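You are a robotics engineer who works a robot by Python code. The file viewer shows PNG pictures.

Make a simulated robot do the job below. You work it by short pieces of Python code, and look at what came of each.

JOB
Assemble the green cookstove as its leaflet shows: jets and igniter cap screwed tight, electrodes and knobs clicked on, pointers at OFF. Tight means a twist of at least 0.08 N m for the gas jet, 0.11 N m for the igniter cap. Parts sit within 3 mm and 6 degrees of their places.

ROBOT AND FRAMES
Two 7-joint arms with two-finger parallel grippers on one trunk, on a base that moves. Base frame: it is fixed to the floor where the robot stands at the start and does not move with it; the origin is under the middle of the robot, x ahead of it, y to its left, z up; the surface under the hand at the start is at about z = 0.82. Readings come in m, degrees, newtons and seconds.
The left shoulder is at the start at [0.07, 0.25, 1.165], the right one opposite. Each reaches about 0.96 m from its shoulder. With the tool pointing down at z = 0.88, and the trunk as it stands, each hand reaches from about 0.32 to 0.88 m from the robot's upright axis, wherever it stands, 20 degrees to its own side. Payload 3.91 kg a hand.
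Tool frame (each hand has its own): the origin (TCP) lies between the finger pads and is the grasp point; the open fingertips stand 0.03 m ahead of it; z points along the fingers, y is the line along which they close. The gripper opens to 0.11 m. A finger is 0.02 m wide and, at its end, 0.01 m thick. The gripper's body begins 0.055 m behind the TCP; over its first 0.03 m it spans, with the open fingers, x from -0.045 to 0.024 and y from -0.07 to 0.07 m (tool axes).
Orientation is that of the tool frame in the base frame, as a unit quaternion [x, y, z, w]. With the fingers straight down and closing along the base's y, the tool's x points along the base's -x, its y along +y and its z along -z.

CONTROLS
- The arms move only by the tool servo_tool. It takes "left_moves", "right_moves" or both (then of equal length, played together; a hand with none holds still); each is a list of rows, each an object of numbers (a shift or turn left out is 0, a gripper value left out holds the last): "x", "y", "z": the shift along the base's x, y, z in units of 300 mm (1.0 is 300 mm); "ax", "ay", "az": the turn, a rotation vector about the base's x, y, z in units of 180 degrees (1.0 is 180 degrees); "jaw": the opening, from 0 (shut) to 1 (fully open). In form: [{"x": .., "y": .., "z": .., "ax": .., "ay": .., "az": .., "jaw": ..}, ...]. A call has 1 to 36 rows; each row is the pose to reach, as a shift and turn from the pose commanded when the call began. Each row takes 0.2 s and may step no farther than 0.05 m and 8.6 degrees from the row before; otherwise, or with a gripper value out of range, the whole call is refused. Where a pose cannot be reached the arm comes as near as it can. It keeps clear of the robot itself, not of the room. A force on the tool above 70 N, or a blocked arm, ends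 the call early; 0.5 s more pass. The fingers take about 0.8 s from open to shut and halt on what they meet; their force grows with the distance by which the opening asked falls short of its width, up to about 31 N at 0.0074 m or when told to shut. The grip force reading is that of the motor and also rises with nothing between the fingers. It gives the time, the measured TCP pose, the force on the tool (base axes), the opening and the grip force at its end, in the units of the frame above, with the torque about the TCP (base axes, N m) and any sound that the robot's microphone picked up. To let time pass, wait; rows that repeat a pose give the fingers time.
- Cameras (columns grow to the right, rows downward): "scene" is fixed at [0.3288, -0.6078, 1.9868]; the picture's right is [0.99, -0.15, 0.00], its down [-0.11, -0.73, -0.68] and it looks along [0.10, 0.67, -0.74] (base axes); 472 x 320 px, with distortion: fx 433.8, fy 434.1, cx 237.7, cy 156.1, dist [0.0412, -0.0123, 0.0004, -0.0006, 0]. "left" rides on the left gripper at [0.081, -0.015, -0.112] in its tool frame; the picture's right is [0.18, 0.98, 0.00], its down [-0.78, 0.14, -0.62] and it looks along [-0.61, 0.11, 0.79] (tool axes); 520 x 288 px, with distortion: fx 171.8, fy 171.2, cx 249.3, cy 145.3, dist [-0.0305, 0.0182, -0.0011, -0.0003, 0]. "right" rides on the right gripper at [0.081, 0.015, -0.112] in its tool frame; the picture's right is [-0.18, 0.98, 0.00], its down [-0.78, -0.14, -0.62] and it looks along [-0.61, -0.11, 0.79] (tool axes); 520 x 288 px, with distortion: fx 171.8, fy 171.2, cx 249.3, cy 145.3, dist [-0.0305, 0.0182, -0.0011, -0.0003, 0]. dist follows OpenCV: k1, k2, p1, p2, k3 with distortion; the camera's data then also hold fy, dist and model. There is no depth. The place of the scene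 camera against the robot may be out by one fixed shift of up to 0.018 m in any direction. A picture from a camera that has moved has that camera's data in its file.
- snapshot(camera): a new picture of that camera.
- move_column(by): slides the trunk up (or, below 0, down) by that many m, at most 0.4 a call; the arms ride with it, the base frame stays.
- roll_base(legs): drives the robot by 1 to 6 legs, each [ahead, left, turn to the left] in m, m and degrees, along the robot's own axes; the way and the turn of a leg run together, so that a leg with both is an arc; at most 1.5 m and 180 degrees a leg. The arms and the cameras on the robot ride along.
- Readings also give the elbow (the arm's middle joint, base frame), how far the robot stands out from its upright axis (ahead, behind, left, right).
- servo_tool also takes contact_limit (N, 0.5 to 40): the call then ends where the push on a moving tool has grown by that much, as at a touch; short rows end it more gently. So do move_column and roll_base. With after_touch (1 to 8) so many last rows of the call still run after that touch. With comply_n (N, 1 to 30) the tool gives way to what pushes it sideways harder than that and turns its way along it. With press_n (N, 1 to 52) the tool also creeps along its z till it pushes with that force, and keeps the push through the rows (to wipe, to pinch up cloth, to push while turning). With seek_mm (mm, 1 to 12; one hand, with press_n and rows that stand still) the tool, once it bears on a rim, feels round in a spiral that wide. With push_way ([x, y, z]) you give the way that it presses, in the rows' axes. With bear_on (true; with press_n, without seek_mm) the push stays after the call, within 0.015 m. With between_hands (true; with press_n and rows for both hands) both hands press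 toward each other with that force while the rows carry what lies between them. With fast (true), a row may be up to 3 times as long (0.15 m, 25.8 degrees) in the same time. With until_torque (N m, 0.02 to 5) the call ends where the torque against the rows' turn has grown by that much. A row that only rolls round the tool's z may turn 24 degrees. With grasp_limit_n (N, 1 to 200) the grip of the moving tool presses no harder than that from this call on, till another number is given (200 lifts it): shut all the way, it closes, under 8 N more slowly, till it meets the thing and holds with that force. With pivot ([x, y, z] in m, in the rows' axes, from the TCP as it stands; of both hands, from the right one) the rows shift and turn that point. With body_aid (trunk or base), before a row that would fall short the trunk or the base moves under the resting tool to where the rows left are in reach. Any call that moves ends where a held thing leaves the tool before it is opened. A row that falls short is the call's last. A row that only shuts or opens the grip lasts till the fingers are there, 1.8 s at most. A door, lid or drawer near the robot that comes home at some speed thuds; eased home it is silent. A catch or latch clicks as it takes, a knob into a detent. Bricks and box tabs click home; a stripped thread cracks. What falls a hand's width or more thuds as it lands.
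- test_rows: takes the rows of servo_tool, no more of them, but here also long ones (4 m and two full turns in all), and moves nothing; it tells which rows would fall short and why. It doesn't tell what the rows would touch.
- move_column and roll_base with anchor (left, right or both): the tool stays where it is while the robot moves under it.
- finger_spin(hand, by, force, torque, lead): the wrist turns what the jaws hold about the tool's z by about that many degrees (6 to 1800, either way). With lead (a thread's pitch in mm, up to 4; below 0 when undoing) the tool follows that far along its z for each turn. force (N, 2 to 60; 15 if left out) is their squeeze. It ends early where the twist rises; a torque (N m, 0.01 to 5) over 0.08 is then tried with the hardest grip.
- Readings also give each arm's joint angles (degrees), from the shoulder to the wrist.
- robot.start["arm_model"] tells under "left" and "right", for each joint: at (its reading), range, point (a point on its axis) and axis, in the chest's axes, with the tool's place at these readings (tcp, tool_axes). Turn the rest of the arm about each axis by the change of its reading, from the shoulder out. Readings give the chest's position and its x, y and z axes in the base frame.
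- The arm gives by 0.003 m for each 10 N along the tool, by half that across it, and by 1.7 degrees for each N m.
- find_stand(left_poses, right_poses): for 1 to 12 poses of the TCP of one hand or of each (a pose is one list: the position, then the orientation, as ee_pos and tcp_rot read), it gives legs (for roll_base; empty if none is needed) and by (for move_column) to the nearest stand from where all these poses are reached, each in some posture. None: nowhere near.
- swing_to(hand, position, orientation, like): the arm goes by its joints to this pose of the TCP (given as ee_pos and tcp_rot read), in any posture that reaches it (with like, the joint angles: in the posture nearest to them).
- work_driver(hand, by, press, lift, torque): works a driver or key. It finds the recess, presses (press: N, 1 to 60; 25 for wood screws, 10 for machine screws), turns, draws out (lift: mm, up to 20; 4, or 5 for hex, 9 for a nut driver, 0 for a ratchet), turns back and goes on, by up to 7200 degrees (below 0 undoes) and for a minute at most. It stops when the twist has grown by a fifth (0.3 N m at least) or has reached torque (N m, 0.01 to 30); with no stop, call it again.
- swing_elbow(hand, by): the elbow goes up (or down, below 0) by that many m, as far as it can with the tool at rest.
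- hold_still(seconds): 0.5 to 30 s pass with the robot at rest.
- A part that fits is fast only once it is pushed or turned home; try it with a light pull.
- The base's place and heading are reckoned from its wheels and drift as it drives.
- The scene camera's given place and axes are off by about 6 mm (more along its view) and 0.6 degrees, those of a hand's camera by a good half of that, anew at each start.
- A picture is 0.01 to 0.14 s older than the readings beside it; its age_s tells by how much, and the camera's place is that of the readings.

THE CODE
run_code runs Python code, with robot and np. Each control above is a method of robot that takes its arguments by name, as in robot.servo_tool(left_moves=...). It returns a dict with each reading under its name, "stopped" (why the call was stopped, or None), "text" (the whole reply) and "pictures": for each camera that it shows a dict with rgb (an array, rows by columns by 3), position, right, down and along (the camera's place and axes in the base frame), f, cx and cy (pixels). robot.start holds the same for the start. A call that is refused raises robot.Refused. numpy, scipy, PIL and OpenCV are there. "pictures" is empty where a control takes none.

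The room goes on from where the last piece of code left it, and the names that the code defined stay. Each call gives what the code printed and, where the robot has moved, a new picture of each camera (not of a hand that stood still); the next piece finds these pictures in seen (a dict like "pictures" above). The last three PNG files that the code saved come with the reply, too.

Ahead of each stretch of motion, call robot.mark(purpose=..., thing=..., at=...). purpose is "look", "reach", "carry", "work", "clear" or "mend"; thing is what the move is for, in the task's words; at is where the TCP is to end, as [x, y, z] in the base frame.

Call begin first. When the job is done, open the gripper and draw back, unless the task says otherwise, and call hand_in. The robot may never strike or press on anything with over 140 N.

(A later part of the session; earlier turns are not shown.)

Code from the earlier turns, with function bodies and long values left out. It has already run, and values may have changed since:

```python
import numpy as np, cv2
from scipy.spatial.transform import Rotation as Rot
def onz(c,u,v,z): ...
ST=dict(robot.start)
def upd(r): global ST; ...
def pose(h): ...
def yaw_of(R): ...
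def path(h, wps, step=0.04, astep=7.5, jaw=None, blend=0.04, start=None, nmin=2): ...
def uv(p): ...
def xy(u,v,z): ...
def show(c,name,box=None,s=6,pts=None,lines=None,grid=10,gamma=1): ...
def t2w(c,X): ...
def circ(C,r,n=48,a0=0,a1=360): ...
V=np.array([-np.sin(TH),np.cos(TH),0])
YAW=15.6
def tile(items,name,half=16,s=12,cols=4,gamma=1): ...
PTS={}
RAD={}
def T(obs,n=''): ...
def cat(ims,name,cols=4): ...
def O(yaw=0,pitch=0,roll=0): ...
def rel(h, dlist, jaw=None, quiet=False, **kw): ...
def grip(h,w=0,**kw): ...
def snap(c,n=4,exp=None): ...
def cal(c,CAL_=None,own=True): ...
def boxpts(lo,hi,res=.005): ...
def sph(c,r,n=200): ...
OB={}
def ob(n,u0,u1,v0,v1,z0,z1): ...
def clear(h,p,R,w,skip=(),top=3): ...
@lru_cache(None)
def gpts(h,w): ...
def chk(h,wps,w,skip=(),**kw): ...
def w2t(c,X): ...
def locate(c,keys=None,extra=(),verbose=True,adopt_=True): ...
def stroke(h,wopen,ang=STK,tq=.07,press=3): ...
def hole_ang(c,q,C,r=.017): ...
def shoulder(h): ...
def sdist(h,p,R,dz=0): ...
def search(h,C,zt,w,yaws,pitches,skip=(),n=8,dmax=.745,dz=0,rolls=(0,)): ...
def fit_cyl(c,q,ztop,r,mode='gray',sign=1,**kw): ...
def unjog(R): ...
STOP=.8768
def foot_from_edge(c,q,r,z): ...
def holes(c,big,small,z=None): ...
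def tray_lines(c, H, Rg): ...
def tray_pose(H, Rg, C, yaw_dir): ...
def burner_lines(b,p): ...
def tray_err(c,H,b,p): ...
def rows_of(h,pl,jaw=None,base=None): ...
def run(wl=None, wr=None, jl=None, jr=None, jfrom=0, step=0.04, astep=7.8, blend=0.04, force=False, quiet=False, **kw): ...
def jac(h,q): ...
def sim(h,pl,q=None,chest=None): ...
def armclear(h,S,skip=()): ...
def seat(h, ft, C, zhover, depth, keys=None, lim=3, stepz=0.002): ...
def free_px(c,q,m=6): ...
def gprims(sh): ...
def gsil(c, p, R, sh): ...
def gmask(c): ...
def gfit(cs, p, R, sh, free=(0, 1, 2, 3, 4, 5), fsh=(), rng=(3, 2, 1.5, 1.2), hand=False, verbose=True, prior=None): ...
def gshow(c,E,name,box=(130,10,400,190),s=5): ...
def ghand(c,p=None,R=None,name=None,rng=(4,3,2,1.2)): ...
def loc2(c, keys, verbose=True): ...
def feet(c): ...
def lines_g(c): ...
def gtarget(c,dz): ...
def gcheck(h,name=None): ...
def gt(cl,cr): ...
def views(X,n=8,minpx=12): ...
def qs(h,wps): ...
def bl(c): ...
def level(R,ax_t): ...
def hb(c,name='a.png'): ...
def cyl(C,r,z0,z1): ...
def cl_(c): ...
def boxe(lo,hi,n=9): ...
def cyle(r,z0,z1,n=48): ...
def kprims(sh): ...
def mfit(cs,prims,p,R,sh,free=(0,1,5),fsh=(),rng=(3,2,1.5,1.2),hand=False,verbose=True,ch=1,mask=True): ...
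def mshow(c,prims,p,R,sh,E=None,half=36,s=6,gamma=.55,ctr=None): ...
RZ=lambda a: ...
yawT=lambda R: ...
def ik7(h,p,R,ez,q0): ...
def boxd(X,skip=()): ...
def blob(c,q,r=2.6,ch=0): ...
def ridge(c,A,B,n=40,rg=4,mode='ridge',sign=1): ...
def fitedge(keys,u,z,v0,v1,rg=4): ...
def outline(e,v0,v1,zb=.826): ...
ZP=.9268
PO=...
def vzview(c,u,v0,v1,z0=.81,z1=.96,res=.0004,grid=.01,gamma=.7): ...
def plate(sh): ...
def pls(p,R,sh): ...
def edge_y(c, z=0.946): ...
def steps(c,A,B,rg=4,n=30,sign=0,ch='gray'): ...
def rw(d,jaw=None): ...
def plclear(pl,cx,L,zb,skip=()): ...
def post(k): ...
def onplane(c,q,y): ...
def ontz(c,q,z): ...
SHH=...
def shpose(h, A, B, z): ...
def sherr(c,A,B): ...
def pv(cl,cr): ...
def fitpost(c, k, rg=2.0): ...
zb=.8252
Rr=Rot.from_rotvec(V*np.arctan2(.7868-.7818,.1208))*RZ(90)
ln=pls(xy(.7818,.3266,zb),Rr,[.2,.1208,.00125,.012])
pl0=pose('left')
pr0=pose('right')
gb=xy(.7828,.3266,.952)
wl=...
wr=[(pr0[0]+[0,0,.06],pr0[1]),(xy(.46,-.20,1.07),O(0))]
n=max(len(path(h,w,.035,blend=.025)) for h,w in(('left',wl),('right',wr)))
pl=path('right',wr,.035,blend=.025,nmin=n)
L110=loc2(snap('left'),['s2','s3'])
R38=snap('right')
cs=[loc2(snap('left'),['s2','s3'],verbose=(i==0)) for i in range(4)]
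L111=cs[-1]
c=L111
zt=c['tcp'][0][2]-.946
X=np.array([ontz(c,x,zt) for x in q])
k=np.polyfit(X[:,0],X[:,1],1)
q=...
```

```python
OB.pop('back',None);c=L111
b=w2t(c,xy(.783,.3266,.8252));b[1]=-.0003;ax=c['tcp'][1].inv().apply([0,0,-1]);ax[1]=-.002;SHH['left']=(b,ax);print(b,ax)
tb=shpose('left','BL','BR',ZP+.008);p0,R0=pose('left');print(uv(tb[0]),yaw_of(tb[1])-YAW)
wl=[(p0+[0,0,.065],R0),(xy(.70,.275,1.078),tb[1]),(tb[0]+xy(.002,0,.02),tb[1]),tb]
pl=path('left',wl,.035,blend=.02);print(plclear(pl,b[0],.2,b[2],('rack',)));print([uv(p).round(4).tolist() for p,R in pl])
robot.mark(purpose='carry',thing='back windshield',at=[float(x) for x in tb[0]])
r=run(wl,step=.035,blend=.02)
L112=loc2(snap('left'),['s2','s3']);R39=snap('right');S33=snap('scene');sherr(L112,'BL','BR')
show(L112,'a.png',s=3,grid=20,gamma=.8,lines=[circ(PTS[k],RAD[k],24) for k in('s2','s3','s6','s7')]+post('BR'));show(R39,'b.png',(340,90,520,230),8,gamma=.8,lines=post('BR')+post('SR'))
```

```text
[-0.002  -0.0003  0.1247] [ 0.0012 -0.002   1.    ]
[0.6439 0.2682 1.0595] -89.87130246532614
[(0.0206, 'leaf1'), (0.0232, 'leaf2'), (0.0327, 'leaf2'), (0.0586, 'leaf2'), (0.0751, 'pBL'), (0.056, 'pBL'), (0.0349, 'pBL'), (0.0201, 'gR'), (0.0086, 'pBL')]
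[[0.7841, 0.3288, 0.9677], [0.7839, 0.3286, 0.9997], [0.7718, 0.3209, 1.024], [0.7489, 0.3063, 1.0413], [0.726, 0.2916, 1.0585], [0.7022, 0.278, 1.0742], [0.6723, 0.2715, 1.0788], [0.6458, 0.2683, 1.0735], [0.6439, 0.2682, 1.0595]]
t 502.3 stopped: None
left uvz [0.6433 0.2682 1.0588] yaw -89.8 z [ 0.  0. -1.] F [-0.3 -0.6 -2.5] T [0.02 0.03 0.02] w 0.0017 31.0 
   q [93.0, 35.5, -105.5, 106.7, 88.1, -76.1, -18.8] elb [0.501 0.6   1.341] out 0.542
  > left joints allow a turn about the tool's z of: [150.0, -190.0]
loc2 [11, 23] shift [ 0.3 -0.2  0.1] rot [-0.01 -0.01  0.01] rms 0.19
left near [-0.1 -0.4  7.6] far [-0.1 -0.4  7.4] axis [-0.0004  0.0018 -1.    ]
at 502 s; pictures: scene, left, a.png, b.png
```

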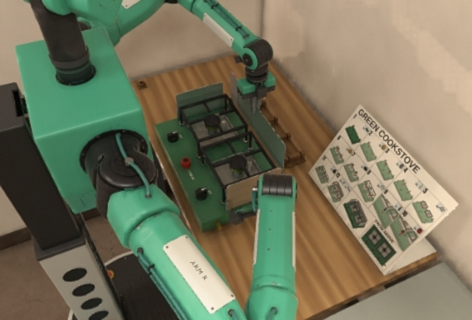

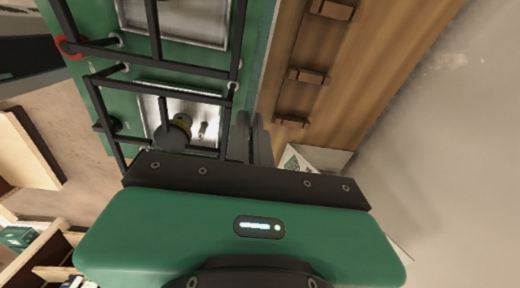

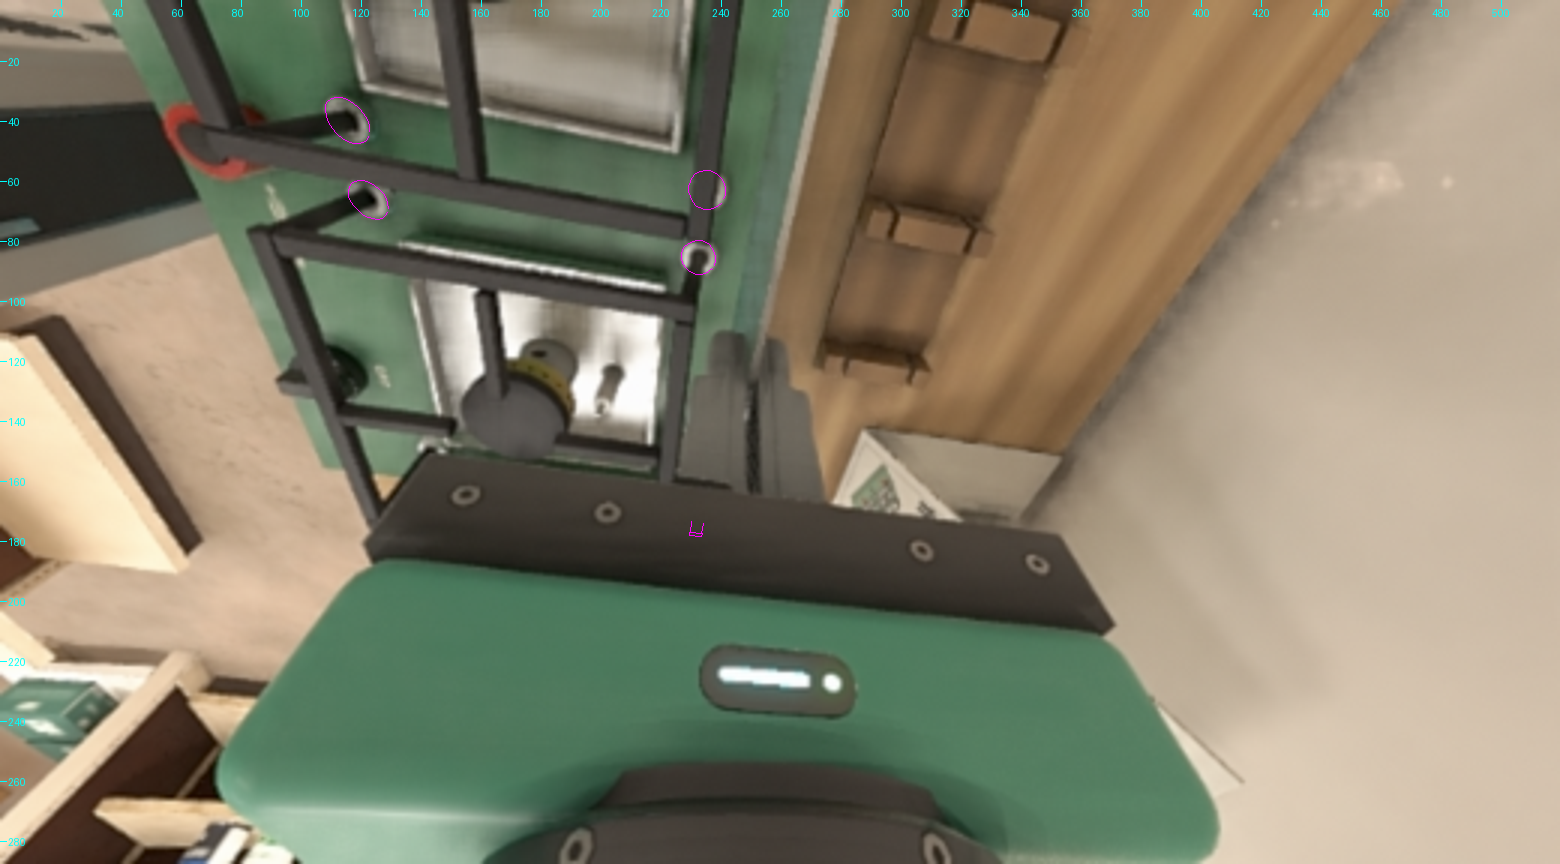

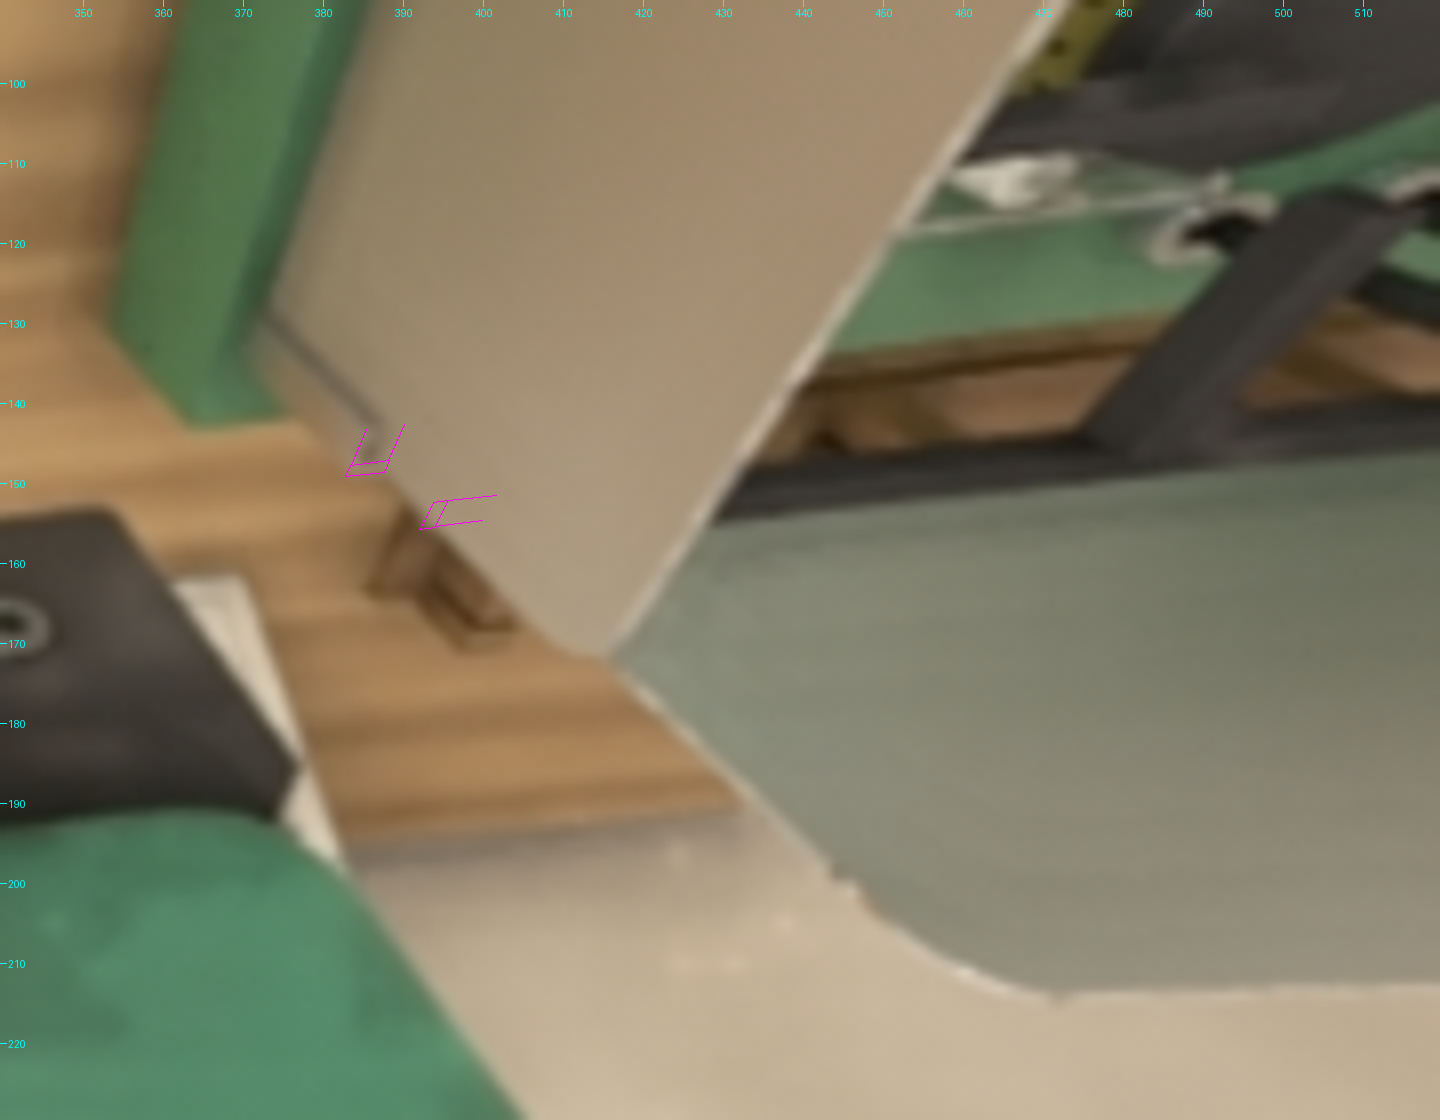

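```python
L112=loc2(L112,['s3','s6','s7','s2']);sherr(L112,'BL','BR');c=L112;zt=b[2]-.1208
q=ridge(c,t2w(c,[.085,0,zt]),t2w(c,[.02,0,zt]),rg=5);X=np.array([ontz(c,x,zt) for x in q]);print('top',len(q),np.polyfit(X[:,0],X[:,1],1) if len(q)>3 else '')
d=uv((PO['BL']+PO['BR'])/2-t2w(c,b));print(d)
zs=[.003,.006,.009,.012,.015,.018,.022,.027,.033,.039,.045,.050,.053,.055,.057,.059,.061]
robot.mark(purpose='carry',thing='back windshield',at=[float(x) for x in pose('left')[0]-[0,0,.057]])
r=rel('left',[(d[0],d[1],-z) for z in zs],contact_limit=4)
L113=loc2(snap('left'),['s3','s6','s7']);sherr(L113,'BL','BR');show(L113,'a.png',s=3,grid=20,gamma=.8)
```

```text
loc2 [23, 26, 18, 11] shift [ 0.3 -0.5 -0.8] rot [-0.01 -0.03  0.05] rms 0.27
left near [-0.2 -0.8  6.8] far [ 0.1 -0.8  6.6] axis [ 0.      0.0017 -1.    ]
top 35 [0.0011 0.0001]
[ 0.      0.0008 -0.0067]
t 506.6 stopped: stopped in row 17 (left hand): the force on the tool changed by as much as was asked; the commanded pose now lies on the row's line, as far along as the tool got
left uvz [0.6441 0.2676 1.001 ] yaw -89.8 z [ 0.  0. -1.] F [-0.6 -0.3 -2.7] T [-0.07 -0.02 -0.04] w 0.0017 31.2 
   q [87.5, 34.4, -107.2, 104.1, 83.0, -72.3, -18.9] elb [0.502 0.593 1.306] out 0.537
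  > left joints allow a turn about the tool's z of: [150.0, -190.0]
  > stopped in row 17 (left hand): the force on the tool changed by as much as was asked; the commanded pose now lies on the row's line, as far along as the tool got
loc2 [16, 14, 12] shift [ 0.4 -0.2 -0.5] rot [-0.01 -0.03  0.02] rms 0.23
left near [  0.7  -1.  -50.9] far [  1.1  -1.  -50.9] axis [-0.0008  0.0012 -1.    ]
at 507 s; pictures: scene, left, a.png
```

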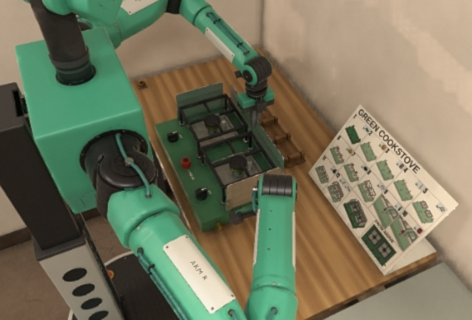

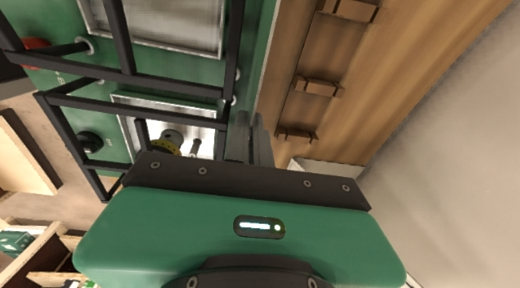

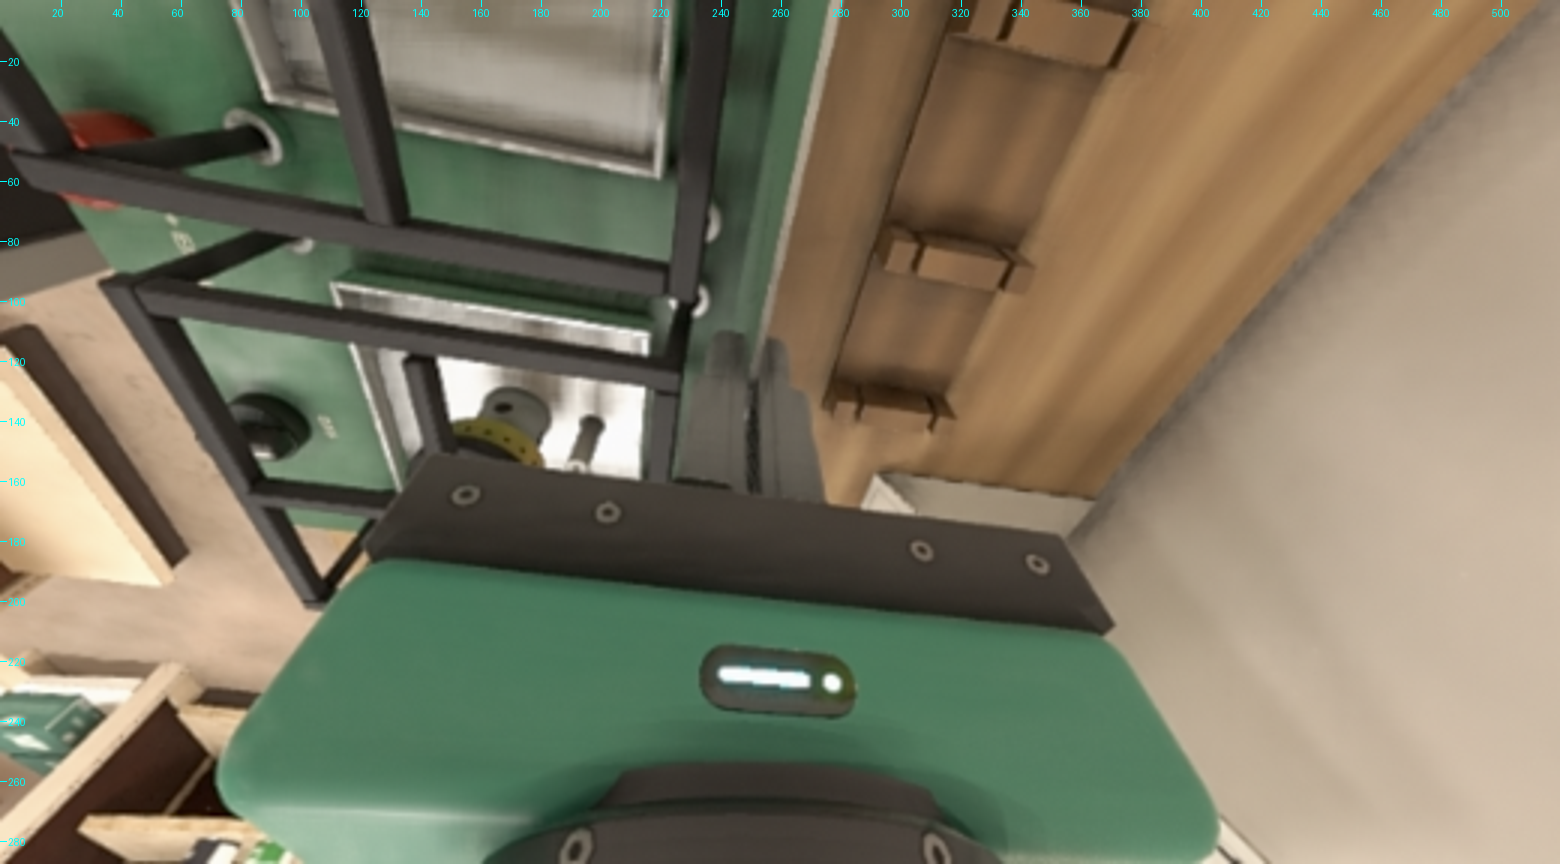

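```python
p0,R0=pose('left');wl=[(p0+[0,0,.07],R0),(xy(.68,.53,1.15),O(-90))]
robot.mark(purpose='clear',thing='back windshield',at=[float(x) for x in wl[-1][0]])
grip('left',.022,quiet=True)
r=run(wl,jl=.06,jfrom=3,blend=.025)
L114=snap('left');R40=snap('right');S34=snap('scene')
show(L114,'a.png',s=3,grid=20,gamma=.8);show(S34,'b.png',(130,60,330,250),6,gamma=.8);show(R40,'c.png',s=3,grid=20,gamma=.8)
```

```text
t 510.4 stopped: None
left uvz [0.6801 0.5297 1.149 ] yaw -89.8 z [ 0.002  0.001 -1.   ] F [ 0.1 -0.2  0.1] T [-0.    0.02  0.02] w 0.06 0.1 
   q [100.5, 62.6, -101.5, 99.2, 94.2, -86.8, -53.9] elb [0.367 0.732 1.358] out 0.673
  > left joints allow a turn about the tool's z of: [110.0, -220.0]
at 510 s; pictures: scene, left, a.png, b.png, c.png
```

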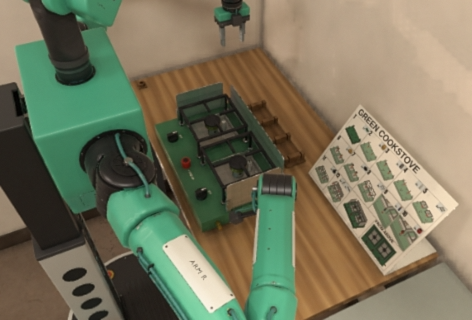

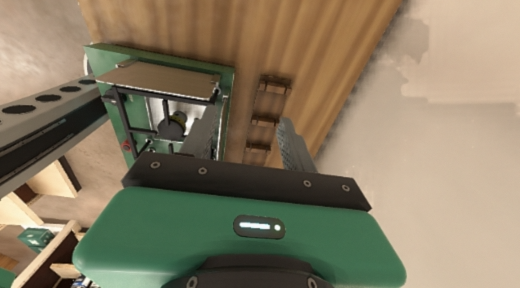

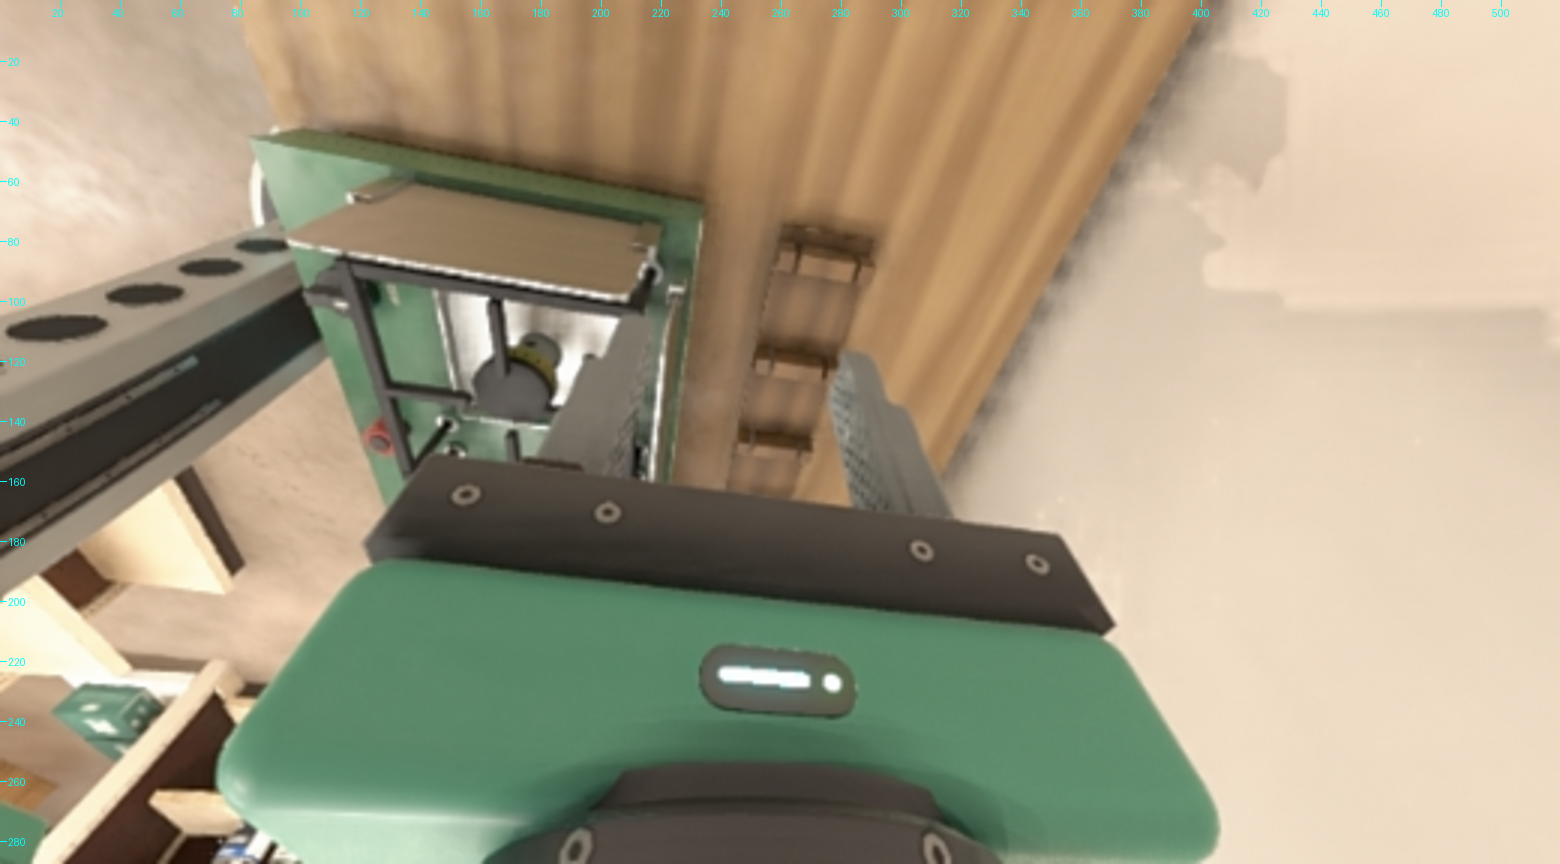

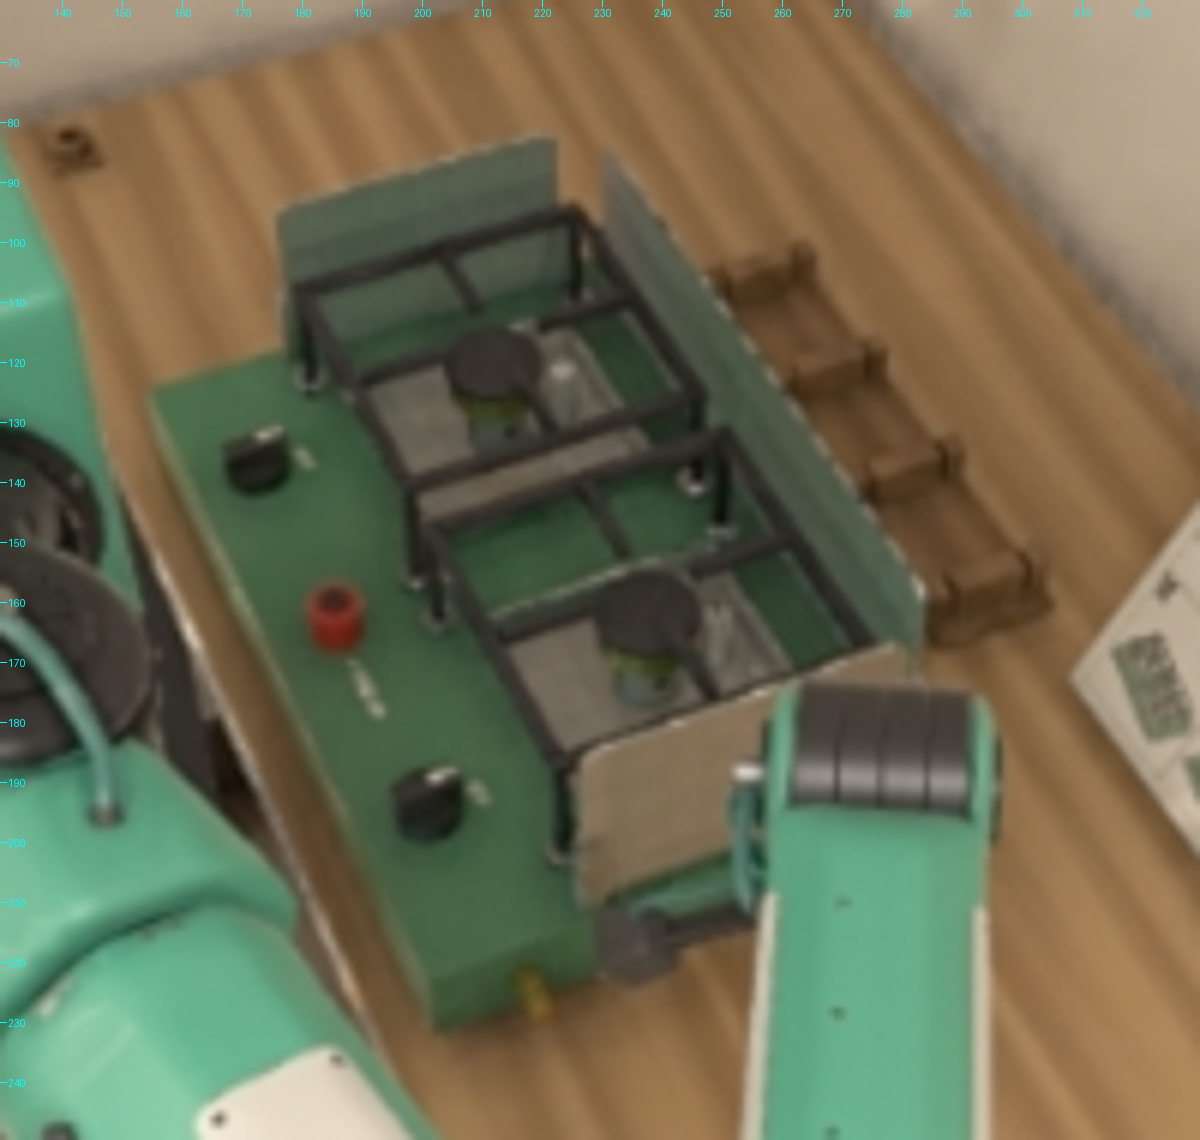

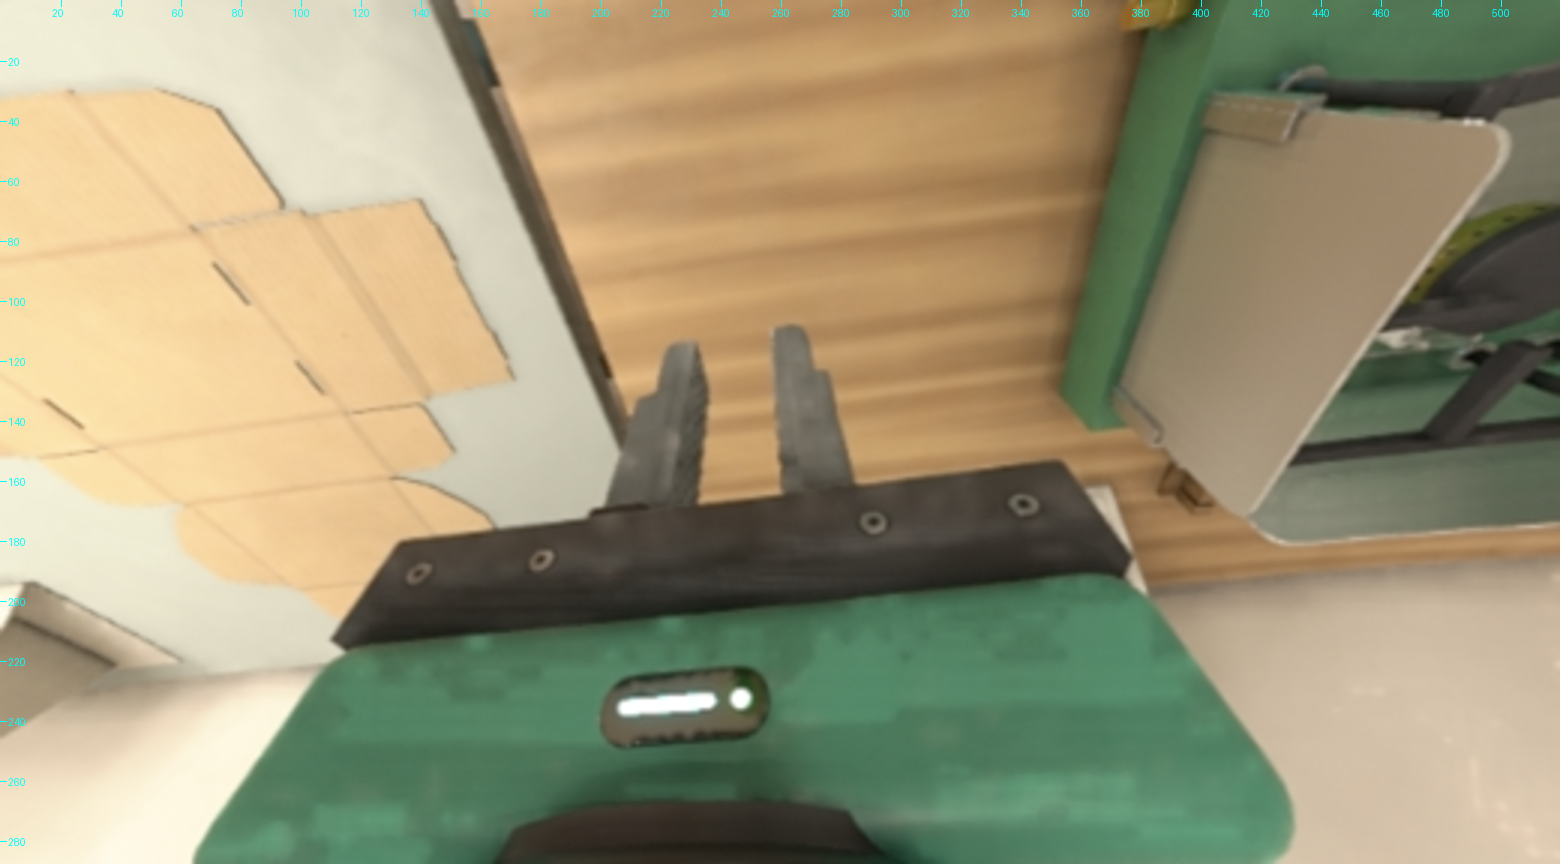

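```python
def nom(A,B,L):
    C=(PO[A]+PO[B])/2;C[2]=STOP;d=uv(PO[A]-PO[B]);return pls(C,RZ(np.degrees(np.arctan2(d[1],d[0]))),[L,.1208,.001,.012])[:1]
ln=nom('FL','SL',.09)+nom('FR','SR',.09)+nom('BL','BR',.2)
pp=sum([post(k) for k in PO],[])
caps=[circ(np.r_[PTS[k][:2],.940],.03,32) for k in('bL','bR')]
a=show(L114,None,(85,50,245,170),6,lines=ln[:1]+ln[2:]+pp+caps[:1],gamma=.8);b=show(R40,None,(360,20,520,195),5,lines=ln[1:]+pp,gamma=.8);cat([a,b],'a.png',2)
cat([show(L114,None,(205,70,240,125),14,gamma=.7),show(L114,None,(205,70,240,125),14,gamma=.7,lines=post('BL')+post('SL')),show(S34,None,(268,150,298,185),20,gamma=.7),show(S34,None,(268,150,298,185),20,gamma=.7,lines=post('BR')+ln[2:])],'b.png',4)
best=[k for k in('R1','R2','R3','L65','L54','L55') if k in globals()]
cat([show(cal(globals()[k]),None,s=2,grid=0) for k in best[:4]],'c.png',2)
```

```text
Traceback (most recent call last):
  File "code188", line 9, in <module>
    cat([show(cal(globals()[k]),None,s=2,grid=0) for k in best[:4]],'c.png',2)
              ~~~^^^^^^^^^^^^^^
  File "code26", line 5, in cal
    c=raw(c);o=dict(c);o['raw']=c;Rc=c.get('Rc')
  File "code20", line 2, in raw
    def raw(c): return c.get('raw',c)
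                       ^^^^^
AttributeError: 'scipy.spatial.transform._rotation.Rotation' object has no attribute 'get'
at 510 s; pictures: a.png
```

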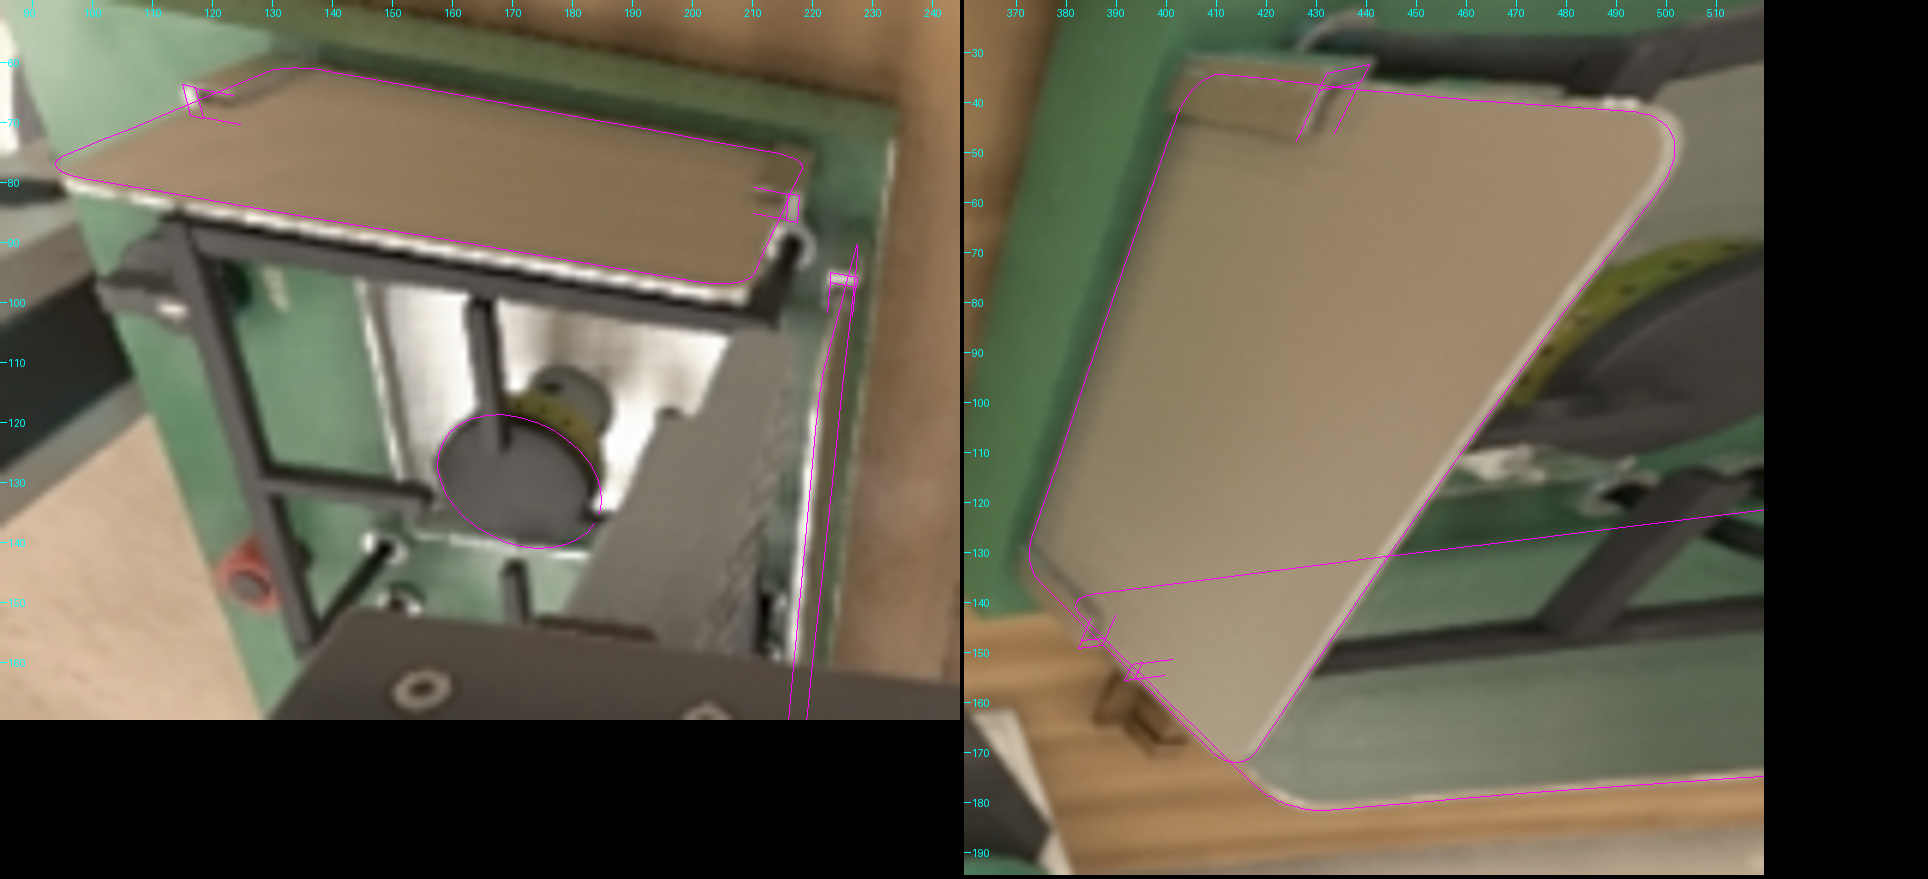

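```python
cat([show(L114,None,(205,70,240,125),12,gamma=.7),show(S34,None,(268,150,298,185),18,gamma=.7),show(S34,None,(268,150,298,185),18,gamma=.7,lines=post('BR')+ln[2:])],'b.png',3)
Ls={k:v for k,v in globals().items() if (k[0] in 'LRS') and k[1:].isdigit() and isinstance(v,dict) and 'rgb' in v}
X=T([(S34,(380,244)),(cal(Ls['L65']),(45,268))],'from above') 
vs=[v for v in views(X,20) if v[1][0]!='S'];print([(a,b) for a,b,c in vs])
tile([(cal(Ls[k]),X) for a,k,q in vs[:6]],'a.png',half=64,s=4,cols=3,gamma=.8)
print(ST['left_grip_width'],ST['right_grip_width'],ST['left_force'],ST['right_force'])
```

```text
from above [ 0.9166 -0.1362  0.8904] [0.1428, 0.1428]
[(0.63, 'L67'), (0.63, 'L68'), (0.62, 'L66'), (0.62, 'L69'), (0.58, 'L65'), (0.52, 'L55'), (0.49, 'L54'), (0.39, 'L0'), (0.39, 'R3')]
0.06 0.0218 [0.2, -0.2, 0.1] [0.6, 0.6, -0.4]
at 510 s; pictures: b.png, a.png
```

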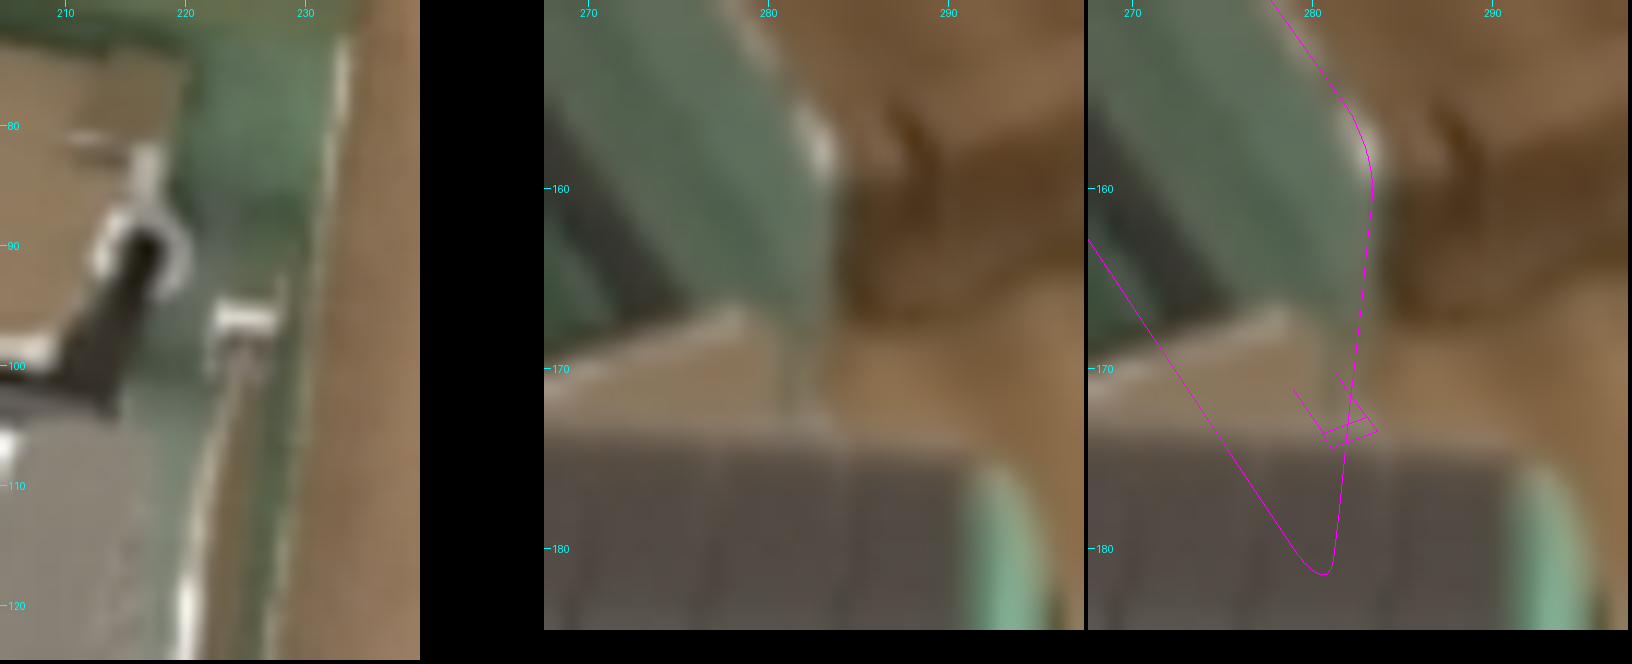

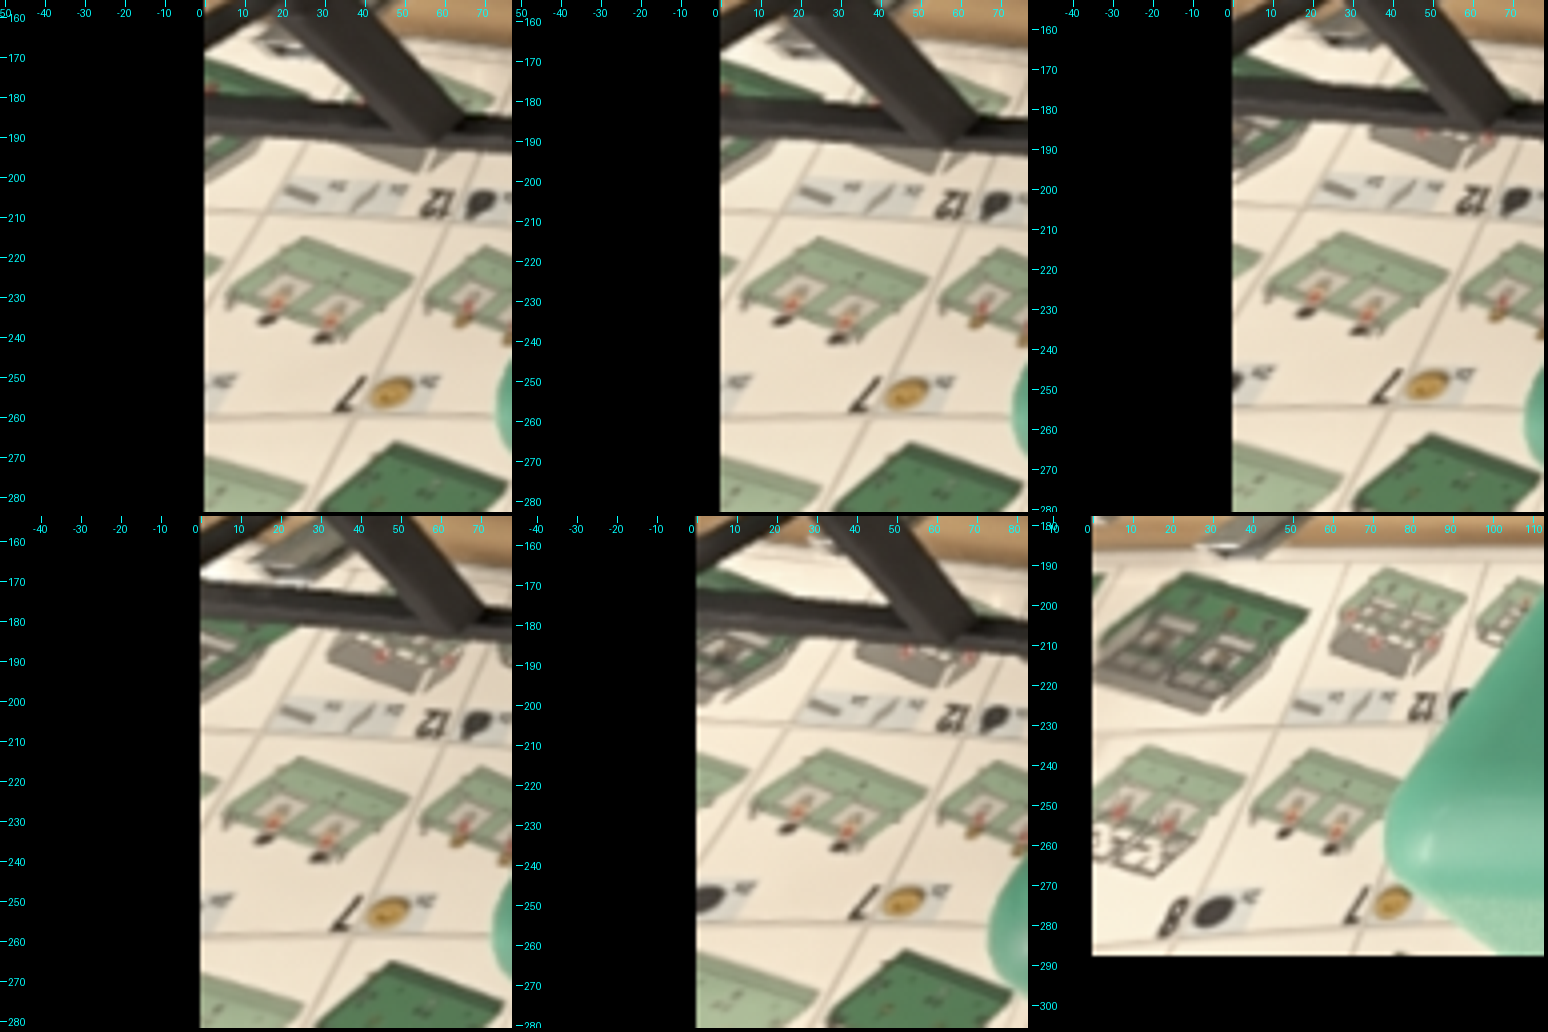

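Request:
hand_in()

```text
Handed in.
```

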